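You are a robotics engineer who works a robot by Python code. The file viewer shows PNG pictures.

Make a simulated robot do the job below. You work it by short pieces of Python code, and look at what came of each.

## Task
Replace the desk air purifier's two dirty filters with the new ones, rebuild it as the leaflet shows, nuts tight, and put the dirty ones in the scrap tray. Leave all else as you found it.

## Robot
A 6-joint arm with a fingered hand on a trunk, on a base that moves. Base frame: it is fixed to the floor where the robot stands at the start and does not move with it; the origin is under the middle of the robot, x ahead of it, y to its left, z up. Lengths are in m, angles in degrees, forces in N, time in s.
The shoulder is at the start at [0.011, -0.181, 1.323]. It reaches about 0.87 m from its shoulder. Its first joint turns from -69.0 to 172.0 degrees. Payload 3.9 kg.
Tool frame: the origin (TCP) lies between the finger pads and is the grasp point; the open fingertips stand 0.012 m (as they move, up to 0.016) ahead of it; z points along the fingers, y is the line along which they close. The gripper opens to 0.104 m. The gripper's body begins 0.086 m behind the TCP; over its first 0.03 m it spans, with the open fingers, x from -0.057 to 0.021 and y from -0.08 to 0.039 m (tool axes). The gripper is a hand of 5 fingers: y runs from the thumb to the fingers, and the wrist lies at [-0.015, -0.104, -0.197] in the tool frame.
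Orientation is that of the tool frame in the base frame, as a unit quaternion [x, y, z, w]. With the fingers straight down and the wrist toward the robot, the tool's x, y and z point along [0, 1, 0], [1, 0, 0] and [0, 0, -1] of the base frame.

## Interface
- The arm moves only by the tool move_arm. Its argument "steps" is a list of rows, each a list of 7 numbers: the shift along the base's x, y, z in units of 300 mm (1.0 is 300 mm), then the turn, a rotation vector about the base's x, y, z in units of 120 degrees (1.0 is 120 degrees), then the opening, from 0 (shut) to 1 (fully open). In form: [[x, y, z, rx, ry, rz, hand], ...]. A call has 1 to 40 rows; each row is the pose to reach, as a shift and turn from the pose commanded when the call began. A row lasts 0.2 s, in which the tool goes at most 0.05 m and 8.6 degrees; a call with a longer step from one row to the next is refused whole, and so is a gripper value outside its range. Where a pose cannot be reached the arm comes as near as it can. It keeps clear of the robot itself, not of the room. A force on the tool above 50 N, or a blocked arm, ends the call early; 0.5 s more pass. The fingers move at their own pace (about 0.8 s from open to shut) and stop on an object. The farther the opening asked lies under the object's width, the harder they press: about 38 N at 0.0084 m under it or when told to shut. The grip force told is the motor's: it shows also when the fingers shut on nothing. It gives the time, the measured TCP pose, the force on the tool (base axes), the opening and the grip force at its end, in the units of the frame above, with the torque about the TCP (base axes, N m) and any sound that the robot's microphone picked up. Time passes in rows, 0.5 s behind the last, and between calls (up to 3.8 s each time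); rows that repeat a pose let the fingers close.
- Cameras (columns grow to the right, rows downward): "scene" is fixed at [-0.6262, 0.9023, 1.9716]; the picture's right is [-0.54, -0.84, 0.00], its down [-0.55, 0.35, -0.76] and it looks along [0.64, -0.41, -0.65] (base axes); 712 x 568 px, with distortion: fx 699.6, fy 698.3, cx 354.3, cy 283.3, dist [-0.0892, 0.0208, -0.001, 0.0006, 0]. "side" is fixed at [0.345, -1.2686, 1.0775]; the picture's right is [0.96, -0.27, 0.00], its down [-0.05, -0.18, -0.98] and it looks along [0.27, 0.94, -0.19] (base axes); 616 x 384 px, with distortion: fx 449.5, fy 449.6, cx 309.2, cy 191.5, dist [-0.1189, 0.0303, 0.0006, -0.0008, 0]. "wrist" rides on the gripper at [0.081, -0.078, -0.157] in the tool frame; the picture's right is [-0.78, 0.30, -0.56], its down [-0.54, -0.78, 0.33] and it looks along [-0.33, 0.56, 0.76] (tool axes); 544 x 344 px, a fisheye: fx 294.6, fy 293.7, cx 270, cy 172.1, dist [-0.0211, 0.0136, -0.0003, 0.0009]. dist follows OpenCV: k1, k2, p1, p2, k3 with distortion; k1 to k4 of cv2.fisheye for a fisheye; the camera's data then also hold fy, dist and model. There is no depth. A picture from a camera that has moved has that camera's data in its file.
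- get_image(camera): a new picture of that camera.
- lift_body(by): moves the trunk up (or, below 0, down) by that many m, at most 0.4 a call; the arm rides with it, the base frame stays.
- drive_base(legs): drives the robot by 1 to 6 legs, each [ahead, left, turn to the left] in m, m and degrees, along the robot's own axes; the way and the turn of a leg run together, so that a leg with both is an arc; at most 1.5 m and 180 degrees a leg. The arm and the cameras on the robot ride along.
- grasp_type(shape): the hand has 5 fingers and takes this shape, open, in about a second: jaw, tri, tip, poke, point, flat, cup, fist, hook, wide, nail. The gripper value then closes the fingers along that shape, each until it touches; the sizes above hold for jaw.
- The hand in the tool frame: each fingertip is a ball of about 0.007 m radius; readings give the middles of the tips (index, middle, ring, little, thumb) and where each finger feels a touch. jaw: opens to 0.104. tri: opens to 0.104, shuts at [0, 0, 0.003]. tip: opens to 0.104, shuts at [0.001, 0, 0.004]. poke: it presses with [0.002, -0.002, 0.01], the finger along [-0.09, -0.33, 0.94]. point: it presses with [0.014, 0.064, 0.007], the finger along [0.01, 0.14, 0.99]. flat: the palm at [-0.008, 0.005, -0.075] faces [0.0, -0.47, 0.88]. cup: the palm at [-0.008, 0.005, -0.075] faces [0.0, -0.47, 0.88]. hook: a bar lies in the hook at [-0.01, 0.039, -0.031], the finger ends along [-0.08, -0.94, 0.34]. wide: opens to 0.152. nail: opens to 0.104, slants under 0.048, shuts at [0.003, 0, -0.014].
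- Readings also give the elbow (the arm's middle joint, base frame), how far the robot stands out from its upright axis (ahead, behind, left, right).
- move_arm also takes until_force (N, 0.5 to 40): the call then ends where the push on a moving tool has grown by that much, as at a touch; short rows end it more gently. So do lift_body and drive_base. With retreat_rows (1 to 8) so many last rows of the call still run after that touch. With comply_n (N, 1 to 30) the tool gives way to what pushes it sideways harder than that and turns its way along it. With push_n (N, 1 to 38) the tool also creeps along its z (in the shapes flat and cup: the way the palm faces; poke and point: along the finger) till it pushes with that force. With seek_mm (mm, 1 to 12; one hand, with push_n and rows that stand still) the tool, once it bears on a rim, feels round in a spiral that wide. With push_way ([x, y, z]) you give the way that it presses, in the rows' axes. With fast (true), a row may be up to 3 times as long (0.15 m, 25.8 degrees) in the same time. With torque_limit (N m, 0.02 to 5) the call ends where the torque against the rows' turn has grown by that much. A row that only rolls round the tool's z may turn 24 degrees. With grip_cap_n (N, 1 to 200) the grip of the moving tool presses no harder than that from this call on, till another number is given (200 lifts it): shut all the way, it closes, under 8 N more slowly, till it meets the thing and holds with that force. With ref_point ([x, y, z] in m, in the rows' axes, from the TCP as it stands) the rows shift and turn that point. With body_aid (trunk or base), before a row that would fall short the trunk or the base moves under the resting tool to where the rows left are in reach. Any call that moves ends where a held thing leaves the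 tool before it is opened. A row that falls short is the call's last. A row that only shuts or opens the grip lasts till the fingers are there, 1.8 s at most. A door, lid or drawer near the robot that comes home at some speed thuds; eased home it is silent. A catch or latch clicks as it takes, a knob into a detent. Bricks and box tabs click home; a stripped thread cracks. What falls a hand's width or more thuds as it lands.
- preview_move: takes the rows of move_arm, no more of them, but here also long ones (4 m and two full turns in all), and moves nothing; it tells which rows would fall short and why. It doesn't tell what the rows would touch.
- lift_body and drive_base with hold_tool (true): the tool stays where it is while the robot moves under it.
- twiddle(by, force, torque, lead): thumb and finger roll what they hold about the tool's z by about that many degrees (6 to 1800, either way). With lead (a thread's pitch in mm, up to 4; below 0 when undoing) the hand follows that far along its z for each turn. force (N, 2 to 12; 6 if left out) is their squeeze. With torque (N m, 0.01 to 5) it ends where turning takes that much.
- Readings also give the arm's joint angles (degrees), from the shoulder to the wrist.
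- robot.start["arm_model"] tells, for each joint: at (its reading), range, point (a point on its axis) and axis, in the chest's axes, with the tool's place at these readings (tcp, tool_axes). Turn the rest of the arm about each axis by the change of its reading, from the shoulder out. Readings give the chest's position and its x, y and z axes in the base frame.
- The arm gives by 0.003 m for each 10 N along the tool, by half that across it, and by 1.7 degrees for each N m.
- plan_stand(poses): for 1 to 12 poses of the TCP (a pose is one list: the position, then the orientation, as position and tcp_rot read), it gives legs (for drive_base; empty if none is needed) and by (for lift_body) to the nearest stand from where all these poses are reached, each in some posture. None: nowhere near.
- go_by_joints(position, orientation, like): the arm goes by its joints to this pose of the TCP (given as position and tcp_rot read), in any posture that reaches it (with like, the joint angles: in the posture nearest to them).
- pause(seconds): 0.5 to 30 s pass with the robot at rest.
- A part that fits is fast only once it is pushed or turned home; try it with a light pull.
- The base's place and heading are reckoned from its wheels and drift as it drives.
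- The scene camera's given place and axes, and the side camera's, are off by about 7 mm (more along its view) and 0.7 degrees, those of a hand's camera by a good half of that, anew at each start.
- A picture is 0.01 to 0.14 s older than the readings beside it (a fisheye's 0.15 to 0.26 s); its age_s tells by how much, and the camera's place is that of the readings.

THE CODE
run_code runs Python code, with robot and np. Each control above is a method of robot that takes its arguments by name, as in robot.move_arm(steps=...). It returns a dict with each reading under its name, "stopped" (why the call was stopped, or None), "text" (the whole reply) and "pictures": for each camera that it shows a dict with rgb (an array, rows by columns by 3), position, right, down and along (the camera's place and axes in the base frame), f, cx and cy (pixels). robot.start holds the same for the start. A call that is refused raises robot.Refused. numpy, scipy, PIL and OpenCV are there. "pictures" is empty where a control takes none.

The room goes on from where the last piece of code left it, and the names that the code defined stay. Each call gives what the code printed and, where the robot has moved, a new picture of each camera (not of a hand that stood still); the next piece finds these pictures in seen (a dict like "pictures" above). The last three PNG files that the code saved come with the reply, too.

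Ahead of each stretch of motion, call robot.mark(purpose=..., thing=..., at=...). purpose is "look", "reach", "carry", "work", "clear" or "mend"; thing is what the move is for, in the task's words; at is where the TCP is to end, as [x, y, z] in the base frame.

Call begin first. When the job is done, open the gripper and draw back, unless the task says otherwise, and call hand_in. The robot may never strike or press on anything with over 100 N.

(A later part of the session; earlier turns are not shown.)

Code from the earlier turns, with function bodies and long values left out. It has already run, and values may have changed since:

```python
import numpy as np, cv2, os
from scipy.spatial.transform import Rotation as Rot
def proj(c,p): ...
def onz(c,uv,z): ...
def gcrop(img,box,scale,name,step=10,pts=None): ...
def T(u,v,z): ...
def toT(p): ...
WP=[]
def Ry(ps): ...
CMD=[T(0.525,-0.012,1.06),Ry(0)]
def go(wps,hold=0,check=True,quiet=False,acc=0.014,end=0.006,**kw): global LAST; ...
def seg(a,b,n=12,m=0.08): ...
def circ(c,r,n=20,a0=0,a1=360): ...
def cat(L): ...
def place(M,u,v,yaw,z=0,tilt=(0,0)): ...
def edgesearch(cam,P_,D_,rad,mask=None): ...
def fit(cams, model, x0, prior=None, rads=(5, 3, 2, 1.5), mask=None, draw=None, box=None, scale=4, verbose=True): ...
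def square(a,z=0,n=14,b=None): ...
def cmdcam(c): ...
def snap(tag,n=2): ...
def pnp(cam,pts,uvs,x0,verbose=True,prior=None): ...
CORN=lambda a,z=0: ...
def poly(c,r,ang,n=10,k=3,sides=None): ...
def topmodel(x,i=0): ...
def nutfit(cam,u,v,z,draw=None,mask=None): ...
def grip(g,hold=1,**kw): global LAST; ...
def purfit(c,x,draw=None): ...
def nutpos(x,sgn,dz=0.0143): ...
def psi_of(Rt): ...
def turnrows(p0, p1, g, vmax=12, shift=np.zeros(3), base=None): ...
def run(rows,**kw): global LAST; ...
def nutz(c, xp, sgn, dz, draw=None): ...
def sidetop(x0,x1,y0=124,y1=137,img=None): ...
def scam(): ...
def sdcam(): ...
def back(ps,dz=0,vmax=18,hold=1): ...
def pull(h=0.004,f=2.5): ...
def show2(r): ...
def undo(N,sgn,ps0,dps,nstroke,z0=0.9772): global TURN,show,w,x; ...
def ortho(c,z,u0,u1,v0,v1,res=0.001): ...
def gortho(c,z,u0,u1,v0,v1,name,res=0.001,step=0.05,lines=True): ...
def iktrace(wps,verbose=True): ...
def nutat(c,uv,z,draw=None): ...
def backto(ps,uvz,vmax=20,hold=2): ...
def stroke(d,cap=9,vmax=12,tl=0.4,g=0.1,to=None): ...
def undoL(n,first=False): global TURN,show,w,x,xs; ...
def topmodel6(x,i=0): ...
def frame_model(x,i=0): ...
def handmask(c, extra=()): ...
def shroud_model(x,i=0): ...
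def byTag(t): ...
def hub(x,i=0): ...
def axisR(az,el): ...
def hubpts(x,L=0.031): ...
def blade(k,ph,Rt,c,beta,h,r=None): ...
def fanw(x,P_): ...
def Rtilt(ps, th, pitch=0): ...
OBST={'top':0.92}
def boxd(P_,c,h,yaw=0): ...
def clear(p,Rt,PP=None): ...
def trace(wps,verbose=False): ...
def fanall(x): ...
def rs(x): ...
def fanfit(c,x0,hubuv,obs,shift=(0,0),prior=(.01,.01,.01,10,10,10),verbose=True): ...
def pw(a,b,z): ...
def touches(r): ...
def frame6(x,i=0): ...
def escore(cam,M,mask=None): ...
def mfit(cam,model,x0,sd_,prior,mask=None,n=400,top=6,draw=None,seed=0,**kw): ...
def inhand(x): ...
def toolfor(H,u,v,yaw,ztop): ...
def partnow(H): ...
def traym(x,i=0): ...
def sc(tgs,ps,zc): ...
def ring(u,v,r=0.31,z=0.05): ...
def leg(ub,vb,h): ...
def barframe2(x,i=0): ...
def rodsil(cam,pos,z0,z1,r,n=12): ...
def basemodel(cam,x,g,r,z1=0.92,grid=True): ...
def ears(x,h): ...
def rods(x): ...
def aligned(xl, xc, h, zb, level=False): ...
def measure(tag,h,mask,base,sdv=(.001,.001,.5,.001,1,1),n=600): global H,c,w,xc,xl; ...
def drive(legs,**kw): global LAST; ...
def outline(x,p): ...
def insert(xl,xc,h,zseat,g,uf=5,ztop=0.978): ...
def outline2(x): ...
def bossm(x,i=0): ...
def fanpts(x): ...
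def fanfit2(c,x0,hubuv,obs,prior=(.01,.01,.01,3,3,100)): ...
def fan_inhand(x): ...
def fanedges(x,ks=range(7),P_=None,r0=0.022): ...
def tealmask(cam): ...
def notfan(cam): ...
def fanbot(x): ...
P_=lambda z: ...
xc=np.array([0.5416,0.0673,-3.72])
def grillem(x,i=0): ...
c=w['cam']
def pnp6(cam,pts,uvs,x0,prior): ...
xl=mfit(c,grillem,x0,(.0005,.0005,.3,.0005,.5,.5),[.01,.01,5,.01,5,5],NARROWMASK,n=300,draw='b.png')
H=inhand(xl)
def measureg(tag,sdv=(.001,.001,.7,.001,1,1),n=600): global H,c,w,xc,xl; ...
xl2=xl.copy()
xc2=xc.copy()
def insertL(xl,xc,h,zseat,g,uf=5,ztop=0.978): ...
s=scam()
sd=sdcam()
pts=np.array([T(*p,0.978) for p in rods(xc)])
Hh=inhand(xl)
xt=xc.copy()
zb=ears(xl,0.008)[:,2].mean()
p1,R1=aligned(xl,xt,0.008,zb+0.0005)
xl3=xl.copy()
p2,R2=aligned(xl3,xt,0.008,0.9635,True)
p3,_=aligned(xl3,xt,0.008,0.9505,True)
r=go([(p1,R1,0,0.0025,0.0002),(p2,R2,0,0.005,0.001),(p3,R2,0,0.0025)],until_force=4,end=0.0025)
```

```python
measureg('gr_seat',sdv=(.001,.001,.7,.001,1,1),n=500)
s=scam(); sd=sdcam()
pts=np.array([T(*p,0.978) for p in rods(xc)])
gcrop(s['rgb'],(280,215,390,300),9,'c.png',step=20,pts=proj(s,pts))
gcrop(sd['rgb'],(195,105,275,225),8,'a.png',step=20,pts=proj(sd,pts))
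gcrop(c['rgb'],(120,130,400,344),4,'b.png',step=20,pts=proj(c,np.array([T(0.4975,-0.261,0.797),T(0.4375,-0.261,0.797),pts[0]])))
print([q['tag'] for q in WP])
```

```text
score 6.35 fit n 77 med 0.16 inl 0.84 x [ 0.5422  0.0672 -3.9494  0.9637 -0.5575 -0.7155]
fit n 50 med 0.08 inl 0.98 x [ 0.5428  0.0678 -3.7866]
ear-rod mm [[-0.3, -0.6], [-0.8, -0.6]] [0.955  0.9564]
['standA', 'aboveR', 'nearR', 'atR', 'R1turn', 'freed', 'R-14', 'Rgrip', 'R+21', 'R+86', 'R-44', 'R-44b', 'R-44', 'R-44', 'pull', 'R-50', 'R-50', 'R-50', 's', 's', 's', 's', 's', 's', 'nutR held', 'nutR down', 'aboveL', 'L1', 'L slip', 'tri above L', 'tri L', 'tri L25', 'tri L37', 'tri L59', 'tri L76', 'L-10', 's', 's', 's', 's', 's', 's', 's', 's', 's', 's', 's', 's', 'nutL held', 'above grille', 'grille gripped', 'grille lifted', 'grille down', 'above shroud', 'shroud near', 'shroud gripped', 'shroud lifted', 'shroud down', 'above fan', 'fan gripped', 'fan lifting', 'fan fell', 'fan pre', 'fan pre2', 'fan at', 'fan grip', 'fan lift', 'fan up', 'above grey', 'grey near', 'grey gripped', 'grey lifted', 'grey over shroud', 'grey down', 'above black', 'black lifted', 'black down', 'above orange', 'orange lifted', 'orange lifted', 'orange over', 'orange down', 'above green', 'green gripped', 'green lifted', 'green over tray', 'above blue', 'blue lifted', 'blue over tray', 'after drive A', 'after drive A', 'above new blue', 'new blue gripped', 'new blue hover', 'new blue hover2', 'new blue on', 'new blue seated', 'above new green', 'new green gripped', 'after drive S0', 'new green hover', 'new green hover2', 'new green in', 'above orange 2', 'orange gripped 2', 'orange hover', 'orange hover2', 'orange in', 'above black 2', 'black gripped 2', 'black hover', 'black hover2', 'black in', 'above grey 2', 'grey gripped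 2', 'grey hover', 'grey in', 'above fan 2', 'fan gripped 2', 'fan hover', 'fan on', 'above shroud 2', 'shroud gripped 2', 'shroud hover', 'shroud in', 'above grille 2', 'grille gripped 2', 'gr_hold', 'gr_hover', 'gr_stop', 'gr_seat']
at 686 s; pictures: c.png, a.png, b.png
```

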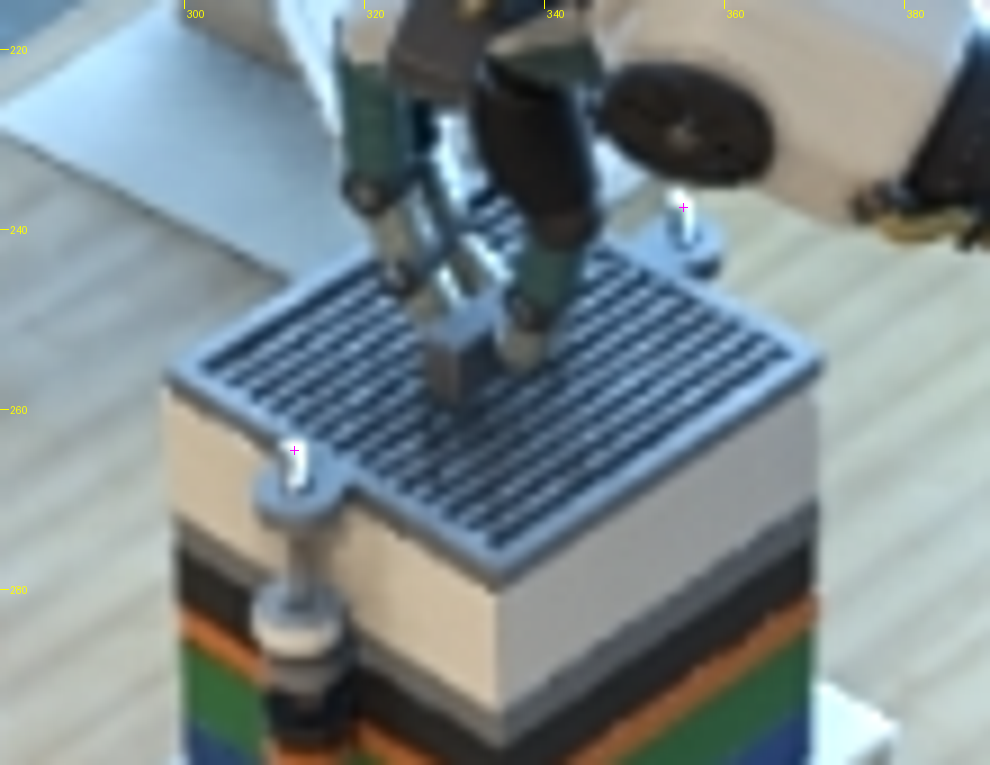

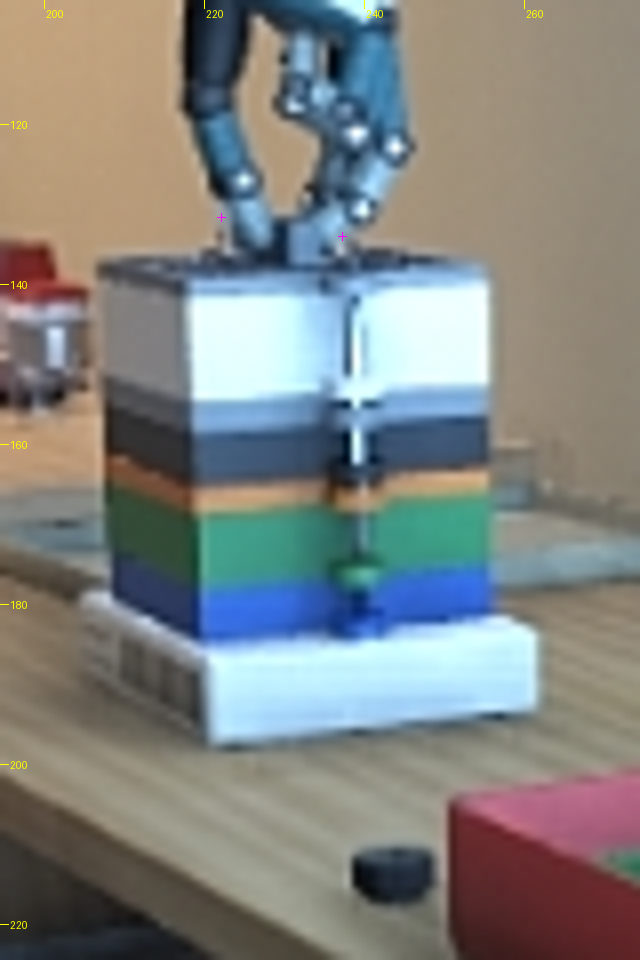

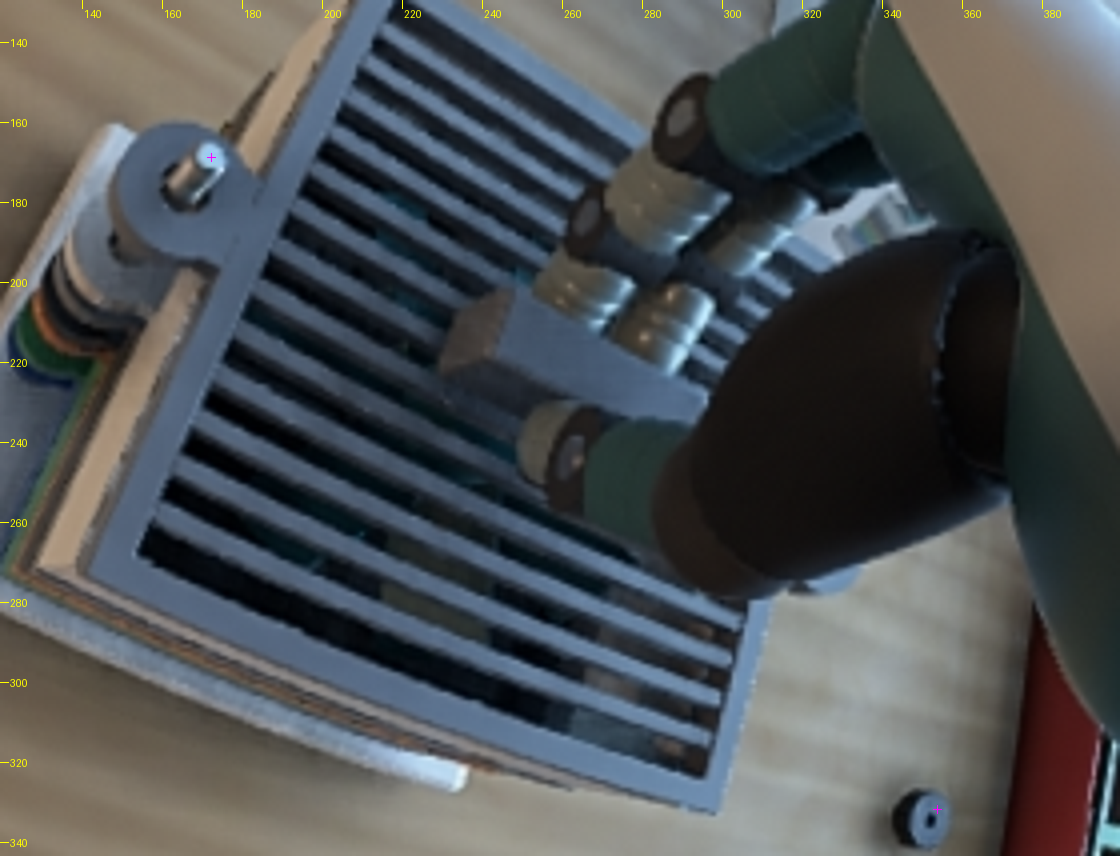

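```python
for i,q in enumerate(WP[:55]):
    if 'cmdp' in q: print(i,q['tag'],toT(q['cmdp']).round(4),round(psi_of(q['cmdR']),1))
print(list(WP[-1].keys()))
for tg,nm in (('nutL held','a.png'),('nutR held','b.png')):
    gcrop(byTag(tg)['cam']['rgb'],(170,130,370,300),5,nm,step=20)
q=byTag('above grille 2')['cam']
pp=np.array([T(0.4975,-0.261,0.797),T(0.4375,-0.261,0.797)])
print(proj(q,pp),proj(c,pp))
gcrop(s['rgb'],(390,220,470,290),10,'c.png',step=20,pts=proj(s,pp))
```

```text
2 nearR [ 0.538  -0.0105  1.003 ] 0.0
3 atR [ 0.536  -0.0115  0.972 ] 0.0
5 freed [ 0.5336 -0.0132  0.9985] 15.0
6 R-14 [ 0.5388 -0.0134  0.977 ] -14.5
7 Rgrip [ 0.5388 -0.0134  0.977 ] -14.5
8 R+21 [ 0.5388 -0.0134  0.977 ] 21.5
9 R+86 [ 0.5388 -0.0134  0.977 ] 86.5
10 R-44 [ 0.5388 -0.0134  0.977 ] -44.0
11 R-44b [ 0.5388 -0.0134  0.977 ] -44.0
12 R-44 [ 0.5388 -0.0134  0.9776] -44.0
13 R-44 [ 0.5388 -0.0134  0.9782] -44.0
14 pull [ 0.5388 -0.0134  0.9791] 96.0
15 R-50 [ 0.5388 -0.0128  0.9786] -50.0
16 R-50 [ 0.5388 -0.0128  0.979 ] -50.0
17 R-50 [ 0.5388 -0.0128  0.9794] -50.0
18 s [ 0.5388 -0.0128  0.9798] -50.0
19 s [ 0.5388 -0.0128  0.9802] -50.0
20 s [ 0.5388 -0.0128  0.9806] -50.0
21 s [ 0.5388 -0.0128  0.981 ] -50.0
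22 s [ 0.5388 -0.0128  0.9814] -50.0
23 s [ 0.5388 -0.0128  0.9818] -50.0
24 nutR held [ 0.5388 -0.0128  0.9858] 94.0
25 nutR down [ 0.5    -0.2621  0.795 ] -10.0
26 aboveL [0.5309 0.133  0.995 ] 21.4
27 L1 [0.5288 0.1321 0.9771] 91.7
28 L slip [0.5288 0.1321 0.9771] 91.7
29 tri above L [0.546  0.1365 1.004 ] 0.0
30 tri L [0.5455 0.1365 0.9775] -2.5
31 tri L25 [0.5455 0.1365 0.9775] 22.5
32 tri L37 [0.5459 0.1359 0.9775] 34.5
33 tri L59 [0.5459 0.1359 0.9775] 56.5
34 tri L76 [0.5459 0.1349 0.9775] 76.5
35 L-10 [0.5499 0.1359 0.978 ] -10.0
36 s [0.5495 0.1388 0.9781] -10.0
37 s [0.5495 0.1388 0.9784] -10.0
38 s [0.5495 0.1388 0.9787] -10.0
39 s [0.5495 0.1388 0.979 ] -10.0
40 s [0.5495 0.1388 0.9794] -10.0
41 s [0.5495 0.1388 0.9797] -10.0
42 s [0.5495 0.1388 0.98  ] -10.0
43 s [0.5495 0.1388 0.9804] -10.0
44 s [0.5495 0.1388 0.9807] -10.0
45 s [0.5495 0.1388 0.981 ] -10.0
46 s [0.5495 0.1388 0.9813] -10.0
47 s [0.5495 0.1388 0.9817] -10.0
48 nutL held [0.5495 0.1388 0.9857] 108.0
49 above grille [0.544  0.0665 1.    ] -3.7
50 grille gripped [0.5443 0.0673 0.9778] -3.8
51 grille lifted [0.5443 0.0673 1.008 ] -3.8
52 grille down [ 0.6149 -0.24    0.8036] 0.0
53 above shroud [0.5443 0.0673 1.005 ] -3.8
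54 shroud near [0.5443 0.0673 0.958 ] -3.8
['position', 'right', 'down', 'along', 'f', 'cx', 'cy', 'fy', 'dist', 'model', 'age_s', 'rgb', 'tag', 'tcp', 'quat', 'tips', 'q', 'cmdp', 'cmdR', 'cam']
[[210.1128 372.1066]
 [184.3469 437.1809]] [[353.7718 331.7727]
 [347.7699 363.9826]]
at 686 s; pictures: a.png, b.png, c.png
```

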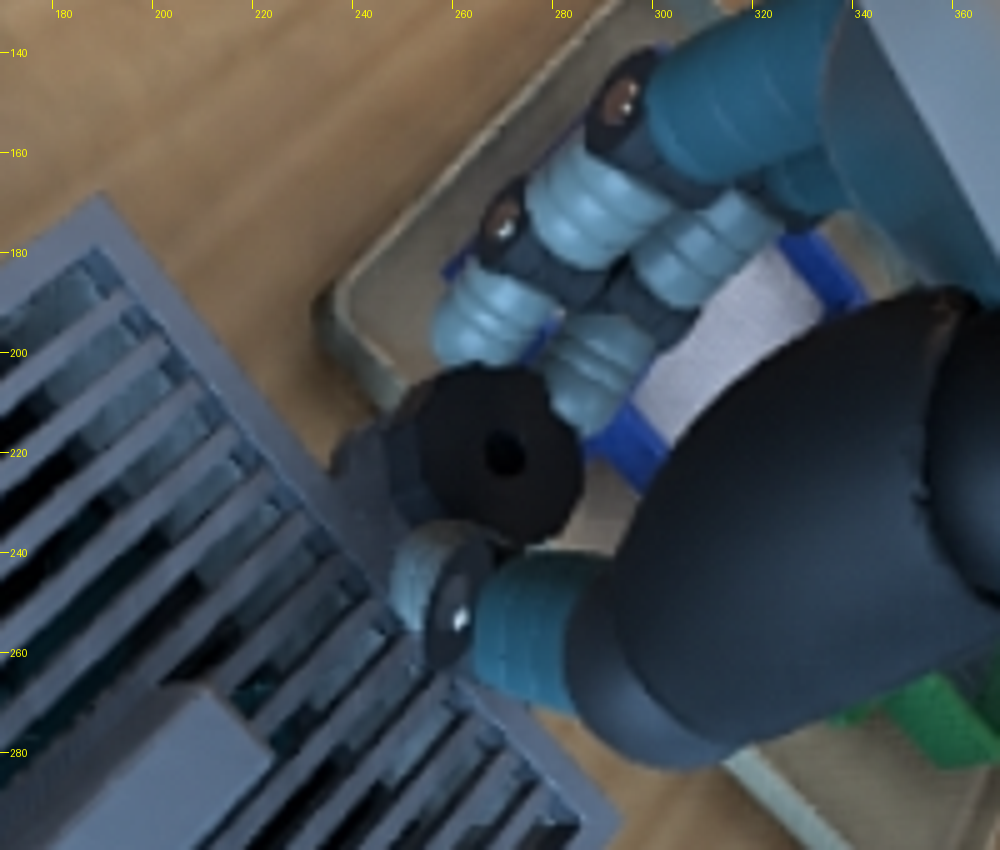

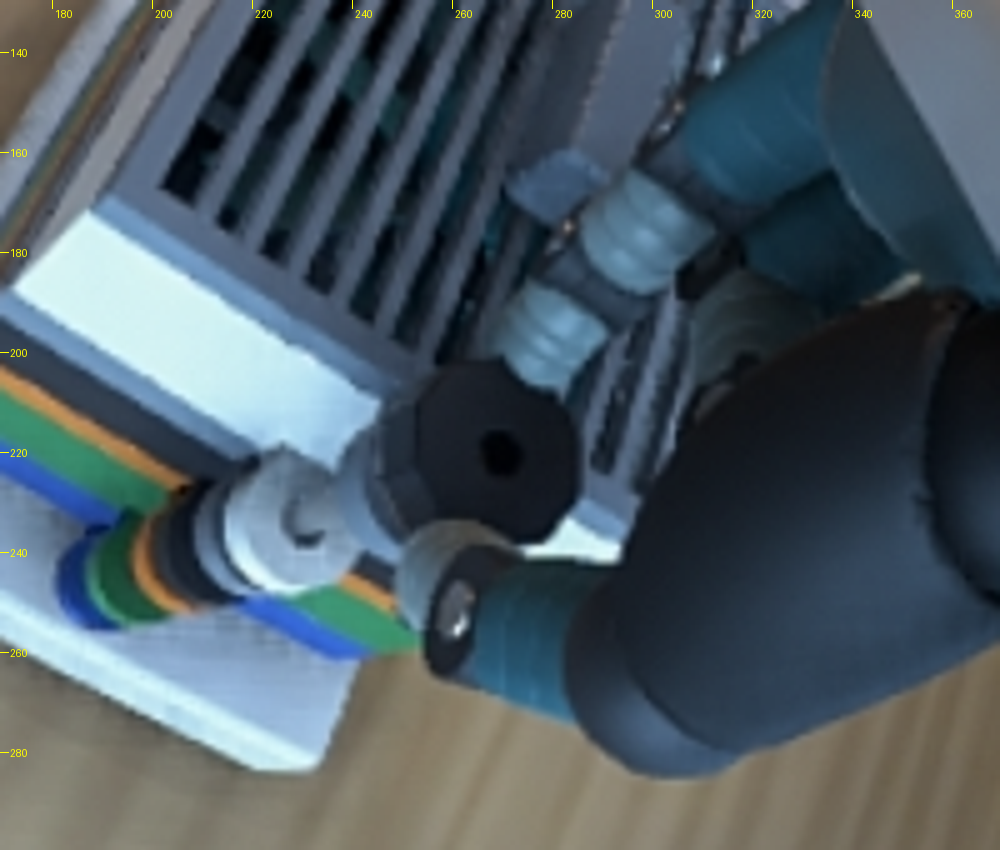

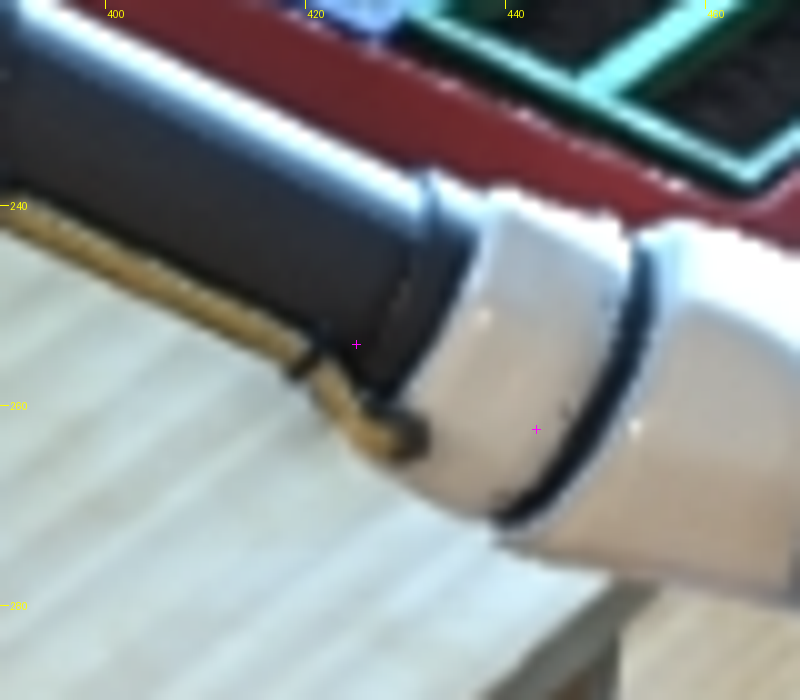

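```python
OBST['top']=0.9645
PC=np.array([0.5425,0.0676]); PY=-3.8
p0=toT(CMD[0])
w1=[((p0[0],p0[1],p0[2]+0.0005),CMD[1],0.3,0.006,0.001),((p0[0],p0[1],1.0),-6,0.42,0.015,0.01),((0.535,0.02,1.012),-7,0.42,0.03,0.02),((0.515,-0.10,1.005),-10,0.42,0.045,0.05),((0.4975,-0.255,0.88),-10,0.42,0.045,0.04),((0.4975,-0.261,0.822),-10,0.42,0.02)]
o=trace(w1,True)
print(toT(onz(c,(352,334.5),0.797)[0]))
```

```text
[0.546 0.067 0.978] [ 29.  -2.  87. -24. -87.  33.] 0.127 rodR 0.039
[0.546 0.067 0.99 ] [ 30.  -2.  89. -24. -88.  33.] 0.127 rodR 0.049
[0.543 0.054 1.003] [ 29.  -0.  93. -22. -91.  32.] 0.125 rodR 0.056
[0.537 0.027 1.01 ] [ 27.   3.  98. -19. -94.  32.] 0.118 rodR 0.06
[ 0.53  -0.011  1.01 ] [ 23.   9. 103. -14. -96.  33.] 0.108 rodR 0.071
[ 0.523 -0.052  1.008] [ 18.  16. 109.  -7. -97.  37.] 0.094 rodR 0.083
[ 0.517 -0.093  1.   ] [ 11.  26. 113.   1. -96.  43.] 0.079 rodR 0.103
[ 0.512 -0.13   0.98 ] [  3.  36. 115.   9. -90.  51.] 0.067 rodR 0.124
[ 0.508 -0.163  0.954] [ -6.  44. 114.  13. -81.  58.] 0.06 pur 0.14
[ 0.504 -0.195  0.928] [-15.  51. 112.  16. -71.  64.] 0.054 R3 0.128
[ 0.501 -0.228  0.902] [-22.  56. 108.  17. -61.  70.] 0.049 R3 0.103
[ 0.498 -0.251  0.875] [-25.  56. 104.  15. -55.  70.] 0.056 R3 0.079
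[ 0.498 -0.258  0.852] [-23.  51. 100.  14. -53.  66.] 0.07 tray 0.057
[ 0.497 -0.26   0.834] [-21.  47.  96.  12. -51.  63.] 0.082 tray 0.04
[ 0.497 -0.261  0.822] [-19.  45.  94.  11. -50.  61.] 0.088 tray 0.029
ik: rows 15 err 0.0000 s 0.049 dq 10 q2 -2..56 {'rodL': 0.078, 'rodR': 0.039, 'pur': 0.042, 'table': 0.066, 'R3': 0.035, 'tray': 0.029, 'leaf': 0.204}
[ 0.4921 -0.2574  0.797 ]
at 686 s; pictures: none, as the robot has not moved
```

```python
robot.mark(purpose="clear",thing="grille",at=[float(v) for v in T(p0[0],p0[1],1.003)])
r=go([((p0[0],p0[1],p0[2]+0.0005),CMD[1],0.28,0.003,0.0005),((p0[0],p0[1],1.003),-6,0.42,0.012)],end=0.008)
assert r['stopped'] is None
robot.mark(purpose="reach",thing="right nut",at=[float(v) for v in T(0.496,-0.260,0.795)])
w1=[((0.543,0.02,1.012),-7,0.42,0.03,0.02),((0.535,-0.10,1.0),-10,0.42,0.045,0.05),((0.505,-0.25,0.865),-10,0.42,0.045,0.04),((0.496,-0.260,0.820),-10,0.42,0.02)]
o=trace(w1)
r=go(w1,hold=2,end=0.0035)
w=snap('above nutR 2',3); c=w['cam']
pp=proj(c,np.array([T(0.496,-0.26,0.797),T(0.436,-0.26,0.797)])); print(pp)
gcrop(c['rgb'],(150,170,350,344),5,'a.png',step=20,pts=pp)
```

```text
TCP(table) [0.5464 0.0682 1.0026] rot [-0.21 -0.3  -5.58] {'t': 688.4, 'stopped': None, 'contact_force': [-0.1, 0.3, -0.2], 'wrist_torque': [-0.04, 0.02, 0.0], 'gripper_width': 0.0411, 'gripper_force': 0.1, 'joint angles': [30.2, -2.6, 0.0, 90.9, -24.3, -89.7, 31.2]}
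    ["joints allow a turn about the tool's z of: [70.0, -130.0]"]
    cmd [0.5461 0.067  1.003 ] rows 5
ik: rows 12 err 0.0000 s 0.067 dq 9 q2 0..51 {'rodL': 0.106, 'rodR': 0.058, 'pur': 0.069, 'table': 0.064, 'R3': 0.035, 'tray': 0.028, 'leaf': 0.205}
TCP(table) [ 0.4961 -0.2593  0.819 ] rot [-0.02 -0.16 -9.73] {'t': 692.0, 'stopped': None, 'contact_force': [-0.3, -0.7, -0.7], 'wrist_torque': [-0.04, -0.01, -0.01], 'gripper_width': 0.0411, 'gripper_force': 0.1, 'joint angles': [-19.8, 44.6, 0.0, 95.0, 9.6, -50.7, 61.5]}
    ['mean force: [-0.17, 0.0, -0.05]', "joints allow a turn about the tool's z of: [150.0, -130.0]"]
    cmd [ 0.496 -0.26   0.82 ] rows 14
[[251.8711 226.3429]
 [236.5854 305.708 ]]
at 692 s; pictures: scene, wrist, side, a.png
```

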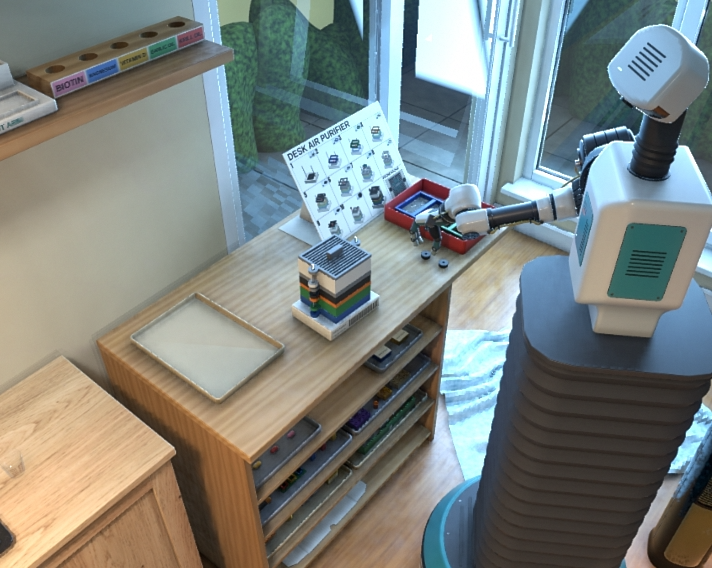

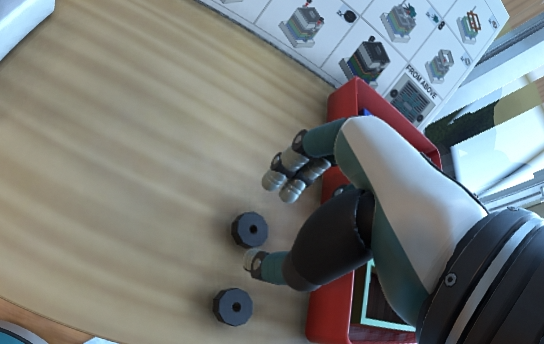

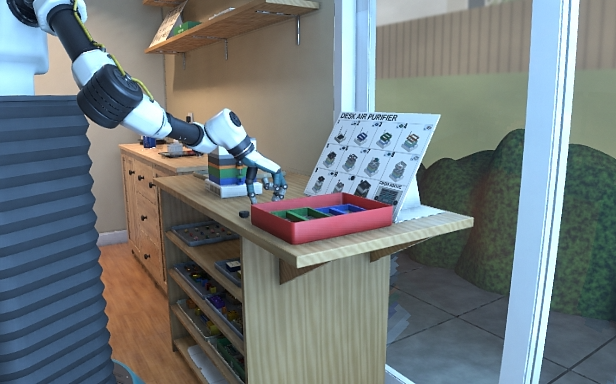

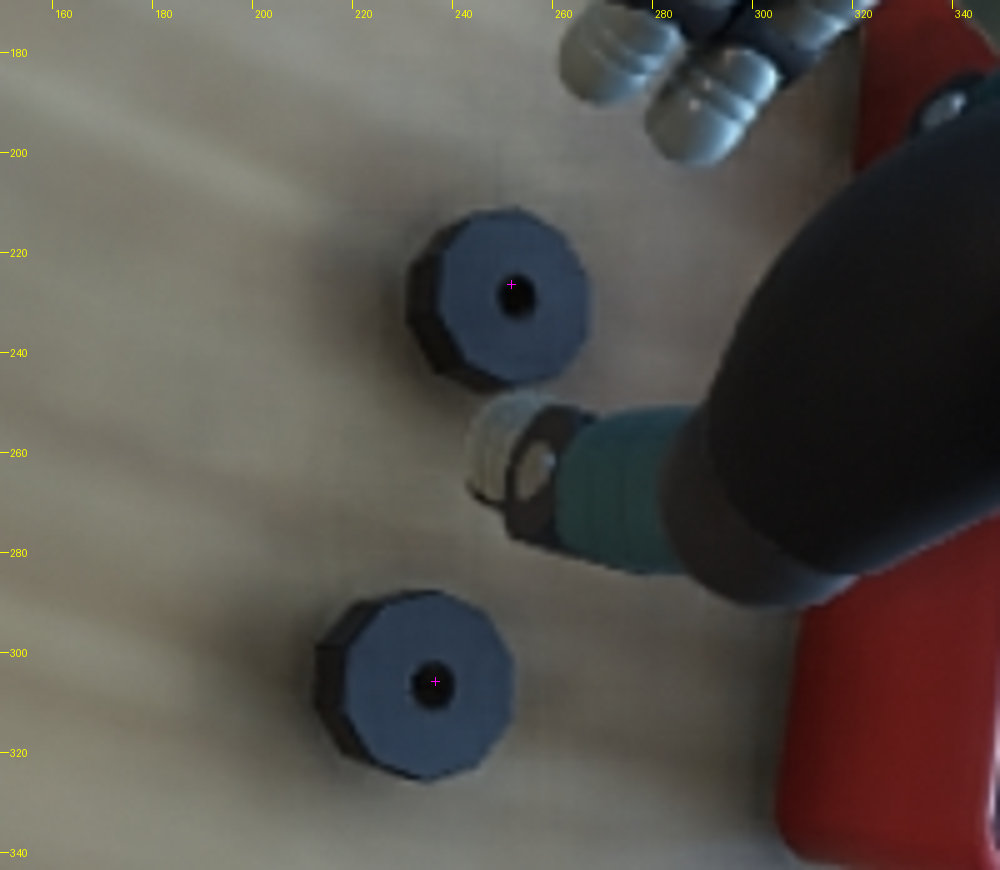

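```python
nR=nutat(w,(252.3,228.3),0.797,draw='a.png'); nL=nutat(w,(236,306.3),0.797,draw='b.png')
print(r['fingertips'])
# earlier in-hand positions of the nut (tool frame)
for tg,uv,z in (('nutL held',(270.2,220.2),0.9865),('nutR held',(269.5,219.7),0.9865)):
    q=byTag(tg); x=nutat(q,uv,z); print(tg,(T(x[0],x[1],z)-q['cmdp'])@q['cmdR'],(x[2]-psi_of(q['cmdR']))%36,q['tips'])
```

```text
  nut [ 0.4945 -0.2613 10.7404  0.0136  0.0033] 0.22
  nut [ 0.4352 -0.2598  7.2845  0.0137  0.0034] 0.22
[[0.009, 0.029, 0.0034], [-0.008, 0.029, 0.0041], [-0.0256, -0.0073, -0.0563], [-0.0361, -0.0087, -0.0628], [-0.0002, -0.0295, 0.0026]]
  nut [ 0.5499  0.1389 27.5487  0.0141  0.0032] 0.27
nutL held [-0.0004  0.     -0.0008] 27.5487064478379 [[ 0.0074  0.0164  0.0036]
 [-0.0095  0.0155  0.0037]
 [-0.0249 -0.0052 -0.0662]
 [-0.037  -0.0054 -0.0711]
 [-0.0004 -0.0192  0.003 ]]
  nut [ 0.5388 -0.013   7.8176  0.0142  0.0032] 0.32
nutR held [ 0.     -0.0002 -0.0007] 21.817624172694067 [[ 0.0004  0.0178  0.0027]
 [-0.0085 -0.0023 -0.0601]
 [-0.026  -0.0044 -0.0649]
 [-0.0373 -0.005  -0.071 ]
 [ 0.0005 -0.0187  0.0026]]
at 692 s; pictures: a.png, b.png
```

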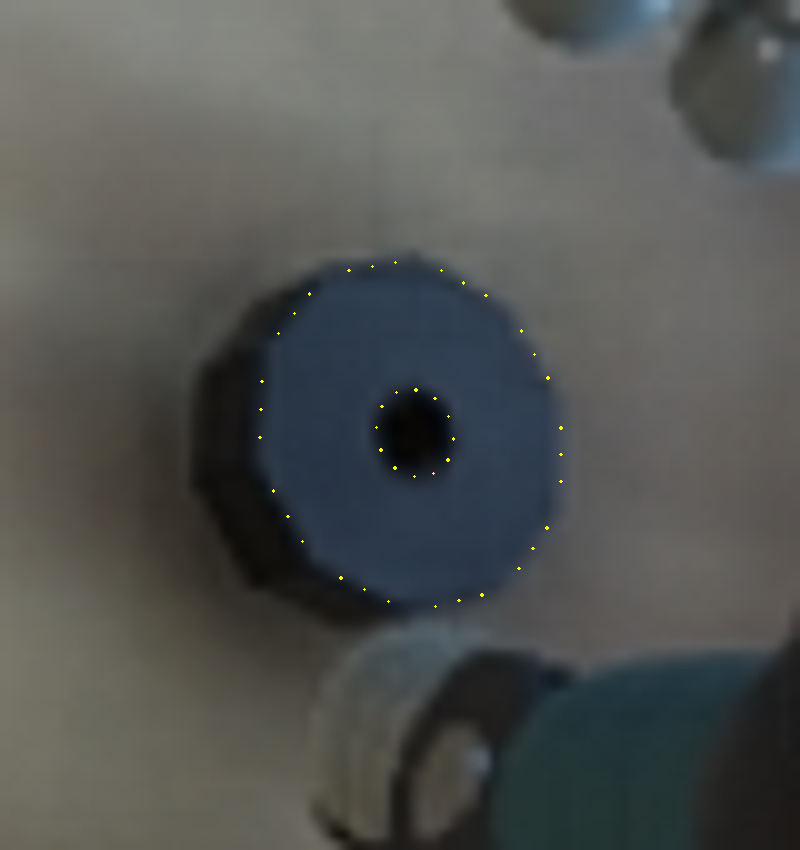

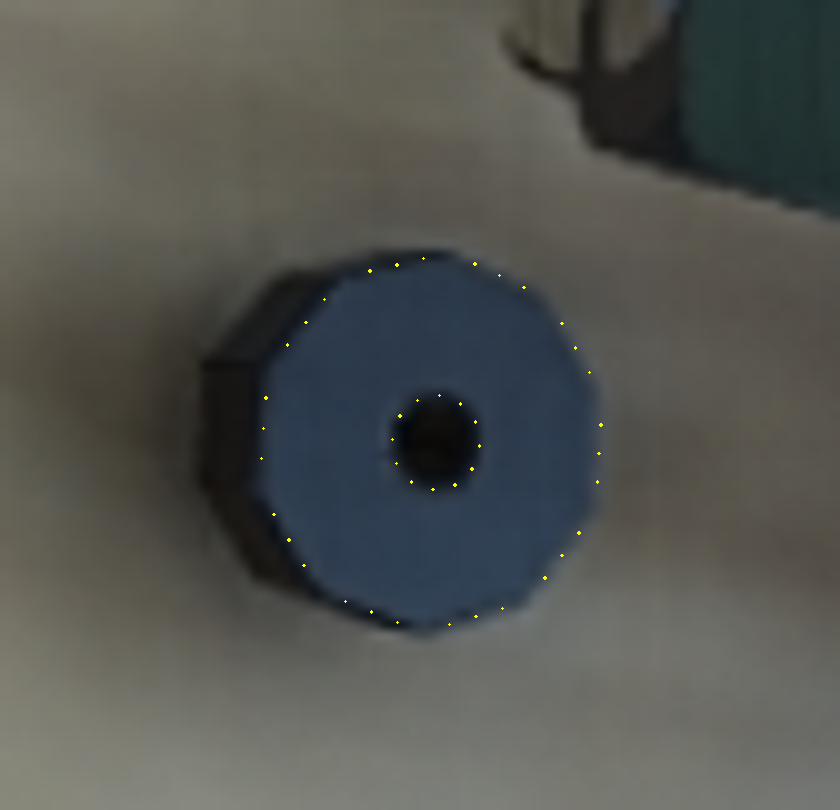

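```python
r=go([((0.4948,-0.2611,0.808),-7.3,0.42,0.008,0.003),((0.4948,-0.2611,0.795),-7.3,0.42,0.005)],end=0.003)
assert r['stopped'] is None
r=grip(0.1,hold=2,grip_cap_n=11)
print(touches(r))
w=snap('nutR gripped 2',3)
x=nutat(w,(270.2,220.2),0.796,draw='a.png'); print((T(x[0],x[1],0.796)-CMD[0])@CMD[1])
RR=rods([*PC,PY]); print(RR)
wps=[((0.4948,-0.2611,0.83),-5,0.1,0.02,0.02),((0.515,-0.22,0.92),20,0.1,0.045,0.04),((0.537,-0.11,1.0),60,0.1,0.045,0.04),((RR[1][0]+0.004,RR[1][1]-0.012,1.005),92,0.1,0.04,0.006),((RR[1][0]+0.003,RR[1][1]+0.003,1.003),94,0.1,0.01)]
o=trace(wps,True)
```

```text
TCP(table) [ 0.496  -0.2604  0.7952] rot [ 0.14 -0.19 -7.3 ] {'t': 693.5, 'stopped': None, 'contact_force': [0.2, -0.4, 0.4], 'wrist_torque': [-0.01, 0.01, 0.0], 'gripper_width': 0.0411, 'gripper_force': 0.0, 'joint angles': [-18.1, 41.5, 0.0, 90.1, 9.4, -46.0, 56.5]}
    ["joints allow a turn about the tool's z of: [140.0, -110.0]"]
    cmd [ 0.4948 -0.2611  0.795 ] rows 5
TCP(table) [ 0.4959 -0.2603  0.7949] rot [ 0.3  -0.21 -7.3 ] {'t': 695.1, 'stopped': None, 'contact_force': [0.4, -0.1, 0.5], 'wrist_torque': [-0.01, 0.0, -0.04], 'gripper_width': 0.0193, 'gripper_force': 10.5, 'joint angles': [-18.0, 41.5, 0.0, 90.1, 9.4, -46.0, 56.4]}
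    ['mean force: [0.07, -0.12, 0.04]', 'touch: [[0.0058, 0.0144, 0.0033], [-0.0073, 0.014, 0.0041], -, -, [-0.0007, -0.0124, 0.0033]]', "joints allow a turn about the tool's z of: [140.0, -110.0]"]
   tips [[0.0098, 0.0175, 0.0043], [-0.0091, 0.0178, 0.0039], [-0.0248, -0.0068, -0.0622], [-0.0359, -0.0074, -0.066], [-0.0004, -0.0179, 0.0028]]
[('I', [0.5098, -0.2572, 0.7917], 'ball z 0.7907'), ('M', [0.5078, -0.2701, 0.7909], 'ball z 0.7911'), ('T', [0.4824, -0.2602, 0.7917], 'ball z 0.7922')]
  nut [ 0.497  -0.2617  8.9824  0.0135  0.0033] 0.25
[-0.0003  0.0022 -0.001 ]
[[ 0.5473  0.1401]
 [ 0.5377 -0.0049]]
[ 0.495 -0.261  0.81 ] [-19.  44.  92.  12. -47.  56.] 0.089 tray 0.021
[ 0.496 -0.259  0.834] [-22.  49.  96.  15. -47.  58.] 0.077 tray 0.041
[ 0.501 -0.248  0.859] [-25.  55. 100.  21. -45.  55.] 0.062 R3 0.06
[ 0.508 -0.235  0.887] [-28.  63. 103.  28. -41.  52.] 0.042 R3 0.084
[ 0.513 -0.221  0.913] [-32.  73. 105.  34. -34.  52.] 0.019 R3 0.109
[ 0.518 -0.203  0.932] [-33.  80. 106.  41. -30.  45.] 0.007 R3 0.128
[ 0.523 -0.182  0.948] [-23.  75. 107.  53. -37.  25.] 0.021 R3 0.144
[ 0.527 -0.161  0.963] [-14.  70. 107.  61. -46.   9.] 0.035 rodR 0.124
[ 0.531 -0.14   0.978] [ -4.  64. 106.  67. -55.  -4.] 0.046 rodR 0.107
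[ 0.535 -0.119  0.993] [  4.  59. 104.  69. -65. -14.] 0.056 rodR 0.095
[ 0.537 -0.098  1.   ] [ 12.  53. 101.  70. -74. -23.] 0.066 rodR 0.084
[ 0.539 -0.078  1.002] [ 17.  48.  98.  69. -81. -31.] 0.074 rodR 0.074
[ 0.54  -0.058  1.003] [ 23.  43.  94.  68. -87. -38.] 0.081 rodR 0.067
[ 0.541 -0.038  1.004] [ 28.  38.  90.  67. -93. -45.] 0.085 rodR 0.065
[ 0.541 -0.023  1.005] [ 31.  35.  87.  65. -97. -50.] 0.087 rodR 0.064
[ 0.541 -0.011  1.004] [ 33.  32.  85.  64. -99. -53.] 0.088 rodR 0.064
[ 0.541 -0.002  1.003] [  34.   31.   84.   63. -100.  -54.] 0.089 rodR 0.064
ik: rows 17 err 0.0000 s 0.007 dq 20 q2 31..80 {'rodL': 0.119, 'rodR': 0.064, 'pur': 0.066, 'table': 0.054, 'R3': 0.027, 'tray': 0.021, 'leaf': 0.2}
at 695 s; pictures: scene, wrist, side, a.png
```

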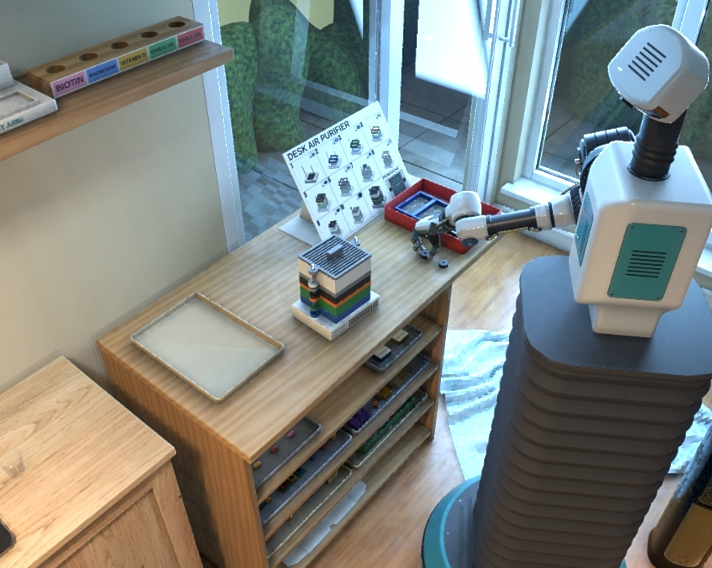

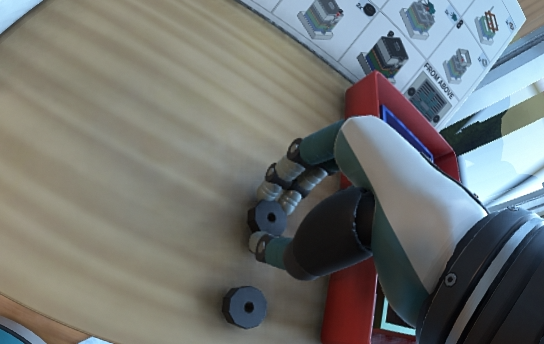

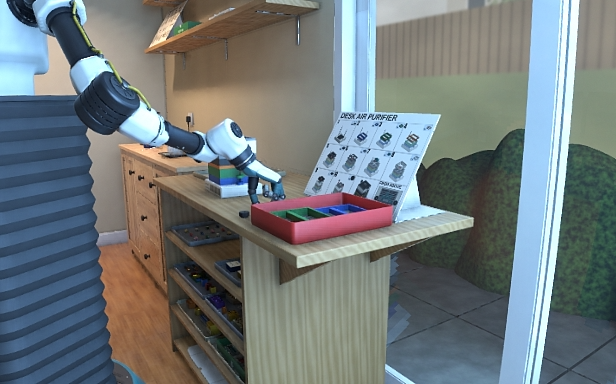

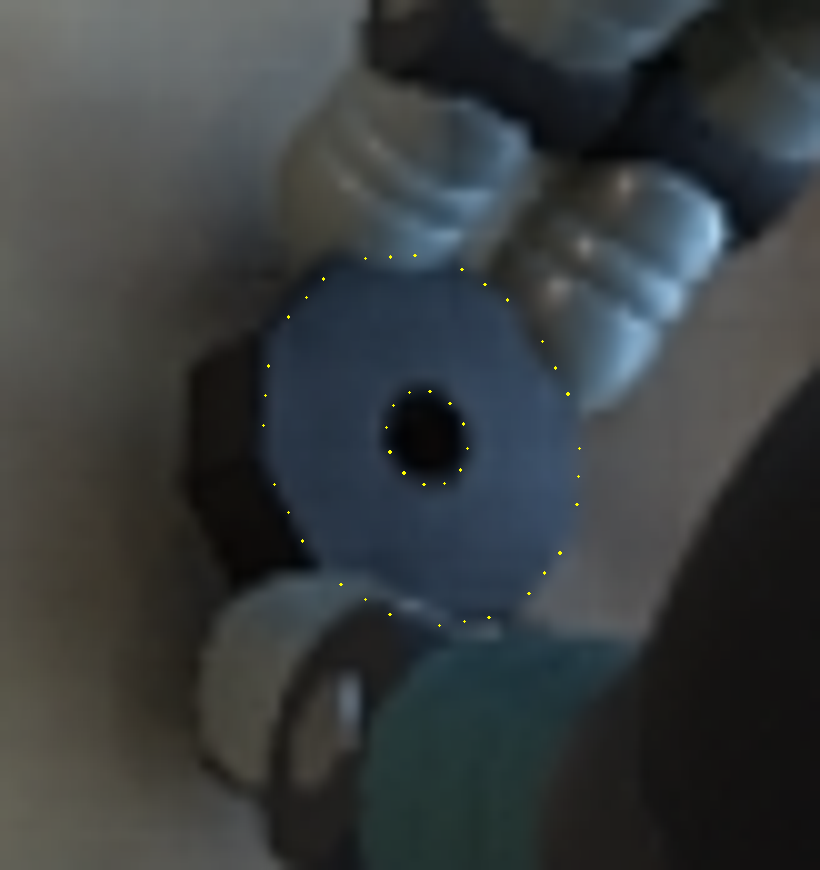

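```python
off=np.array([-0.0003,0.0018,0.0])
def nutTCP(ps,rod,z,off): 
    Rt=Ry(ps); p=T(rod[0],rod[1],z)-Rt@off; return tuple(toT(p))
ph=nutTCP(94,RR[1],1.002,off); print(ph)
for mid in ([((0.53,-0.19,0.88),-3,0.1,0.045,0.04),((0.555,-0.10,0.985),35,0.1,0.045,0.04)],[((0.535,-0.19,0.89),0,0.1,0.045,0.04),((0.555,-0.09,0.995),40,0.1,0.045,0.04)]):
    wps=[((0.497,-0.259,0.825),-7.3,0.1,0.02,0.02)]+mid+[((ph[0]+0.002,ph[1]-0.010,1.007),90,0.1,0.04,0.008),(ph,94,0.1,0.012)]
    o=trace(wps,True)
```

```text
(np.float64(0.5375081798785811), np.float64(-0.0067567089774229205), np.float64(1.002))
[ 0.496 -0.26   0.809] [-19.  44.  92.  11. -47.  57.] 0.091 tray 0.021
[ 0.501 -0.25   0.832] [-19.  46.  96.  13. -51.  58.] 0.086 R3 0.039
[ 0.515 -0.221  0.855] [-13.  44.  98.  14. -57.  53.] 0.087 R3 0.054
[ 0.529 -0.189  0.883] [ -8.  42. 100.  16. -62.  46.] 0.087 R3 0.079
[ 0.536 -0.167  0.907] [ -5.  44. 103.  22. -64.  38.] 0.082 R3 0.103
[ 0.541 -0.149  0.928] [ -3.  45. 104.  28. -65.  30.] 0.078 rodR 0.122
[ 0.547 -0.13   0.949] [  1.  46. 105.  34. -67.  22.] 0.075 rodR 0.104
[ 0.551 -0.112  0.97 ] [  5.  46. 105.  40. -69.  13.] 0.074 rodR 0.092
[ 0.554 -0.097  0.984] [  9.  46. 104.  45. -72.   5.] 0.075 rodR 0.085
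[ 0.552 -0.086  0.989] [ 11.  45. 103.  49. -73.  -2.] 0.077 rodR 0.078
[ 0.551 -0.076  0.991] [ 14.  44. 102.  53. -75. -10.] 0.078 rodR 0.071
[ 0.549 -0.065  0.994] [ 17.  43. 100.  57. -78. -17.] 0.081 rodR 0.066
[ 0.547 -0.055  0.997] [ 19.  42.  98.  60. -82. -25.] 0.083 rodR 0.063
[ 0.545 -0.045  1.   ] [ 23.  40.  96.  62. -86. -32.] 0.085 rodR 0.062
[ 0.543 -0.034  1.002] [ 26.  38.  93.  64. -90. -38.] 0.087 rodR 0.064
[ 0.541 -0.024  1.005] [ 29.  36.  90.  64. -94. -45.] 0.088 rodR 0.065
[ 0.54  -0.017  1.007] [ 31.  34.  88.  65. -97. -49.] 0.088 rodR 0.065
[ 0.538 -0.011  1.004] [ 32.  33.  86.  64. -99. -52.] 0.088 rodR 0.063
[ 0.538 -0.007  1.002] [  33.   32.   85.   64. -100.  -53.] 0.089 rodR 0.061
ik: rows 19 err 0.0000 s 0.074 dq 9 q2 32..46 {'rodL': 0.122, 'rodR': 0.061, 'pur': 0.066, 'table': 0.053, 'R3': 0.026, 'tray': 0.021, 'leaf': 0.2}
[ 0.496 -0.26   0.809] [-19.  43.  92.  11. -47.  57.] 0.091 tray 0.021
[ 0.501 -0.251  0.832] [-19.  46.  96.  13. -50.  58.] 0.085 R3 0.039
[ 0.515 -0.225  0.857] [-15.  46.  98.  16. -55.  53.] 0.084 R3 0.055
[ 0.531 -0.196  0.885] [ -9.  45. 100.  18. -60.  46.] 0.083 R3 0.081
[ 0.539 -0.171  0.91 ] [ -5.  45. 102.  23. -63.  38.] 0.079 R3 0.106
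[ 0.543 -0.152  0.93 ] [ -3.  46. 104.  29. -64.  30.] 0.076 rodR 0.125
[ 0.546 -0.133  0.95 ] [  0.  47. 105.  35. -66.  22.] 0.073 rodR 0.106
[ 0.55  -0.114  0.97 ] [  5.  47. 105.  41. -69.  13.] 0.073 rodR 0.093
[ 0.553 -0.096  0.988] [  9.  46. 104.  46. -72.   5.] 0.074 rodR 0.086
[ 0.553 -0.083  0.996] [ 13.  45. 103.  50. -75.  -3.] 0.076 rodR 0.081
[ 0.551 -0.073  0.998] [ 15.  44. 102.  54. -77. -11.] 0.078 rodR 0.074
[ 0.549 -0.063  0.999] [ 17.  43. 100.  57. -79. -18.] 0.081 rodR 0.07
[ 0.547 -0.053  1.001] [ 20.  41.  98.  60. -83. -25.] 0.083 rodR 0.066
[ 0.545 -0.043  1.003] [ 23.  40.  95.  62. -86. -32.] 0.085 rodR 0.065
[ 0.543 -0.033  1.004] [ 26.  38.  93.  64. -90. -39.] 0.087 rodR 0.066
[ 0.541 -0.024  1.006] [ 29.  35.  90.  64. -94. -45.] 0.088 rodR 0.066
[ 0.54  -0.017  1.007] [ 31.  34.  88.  65. -97. -49.] 0.088 rodR 0.065
[ 0.538 -0.011  1.004] [ 32.  33.  86.  64. -99. -52.] 0.088 rodR 0.063
[ 0.538 -0.007  1.002] [  33.   32.   85.   64. -100.  -53.] 0.089 rodR 0.061
ik: rows 19 err 0.0000 s 0.073 dq 8 q2 32..47 {'rodL': 0.122, 'rodR': 0.061, 'pur': 0.066, 'table': 0.053, 'R3': 0.026, 'tray': 0.021, 'leaf': 0.199}
at 695 s; pictures: none, as the robot has not moved
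```

```python
ph=nutTCP(94,RR[1],1.015,off)
robot.mark(purpose="carry",thing="right nut",at=[float(v) for v in T(ph[0],ph[1],0.982)])
wps=[((0.497,-0.259,0.825),-7.3,0.1,0.02,0.02),((0.535,-0.19,0.89),0,0.1,0.045,0.04),((0.555,-0.09,1.005),40,0.1,0.045,0.04),(ph,94,0.1,0.04)]
o=trace(wps)
r=go(wps,hold=2,end=0.0035)
print(touches(r))
w=snap('nutR hover',3); c=w['cam']
gcrop(c['rgb'],(200,170,320,290),8,'a.png',step=10,pts=proj(c,np.array([T(*RR[1],0.978),T(*RR[1],0.9643)])))
```

```text
ik: rows 18 err 0.0000 s 0.071 dq 9 q2 32..48 {'rodL': 0.129, 'rodR': 0.072, 'pur': 0.077, 'table': 0.054, 'R3': 0.026, 'tray': 0.022, 'leaf': 0.2}
TCP(table) [ 0.5372 -0.0071  1.0146] rot [ 0.05 -0.28 94.19] {'t': 699.9, 'stopped': None, 'contact_force': [-0.5, 0.4, 0.2], 'wrist_torque': [-0.01, 0.01, 0.06], 'gripper_width': 0.0193, 'gripper_force': 10.9, 'joint angles': [33.2, 32.5, 0.0, 88.4, 65.1, -100.7, -51.0]}
    ['mean force: [-0.13, 0.08, 0.1]', 'touch: [[0.0059, 0.0128, 0.0048], [-0.0069, 0.0127, 0.0039], -, -, [-0.0023, -0.0126, 0.0021]]', "joints allow a turn about the tool's z of: [160.0, -20.0]"]
    cmd [ 0.5375 -0.0068  1.015 ] rows 20
[('I', [0.5307, 0.0056, 1.0102], 'ball z 1.0111'), ('M', [0.5435, 0.0064, 1.0111], 'ball z 1.0110'), ('T', [0.5407, -0.0192, 1.0129], 'ball z 1.0122')]
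at 700 s; pictures: scene, wrist, side, a.png
```

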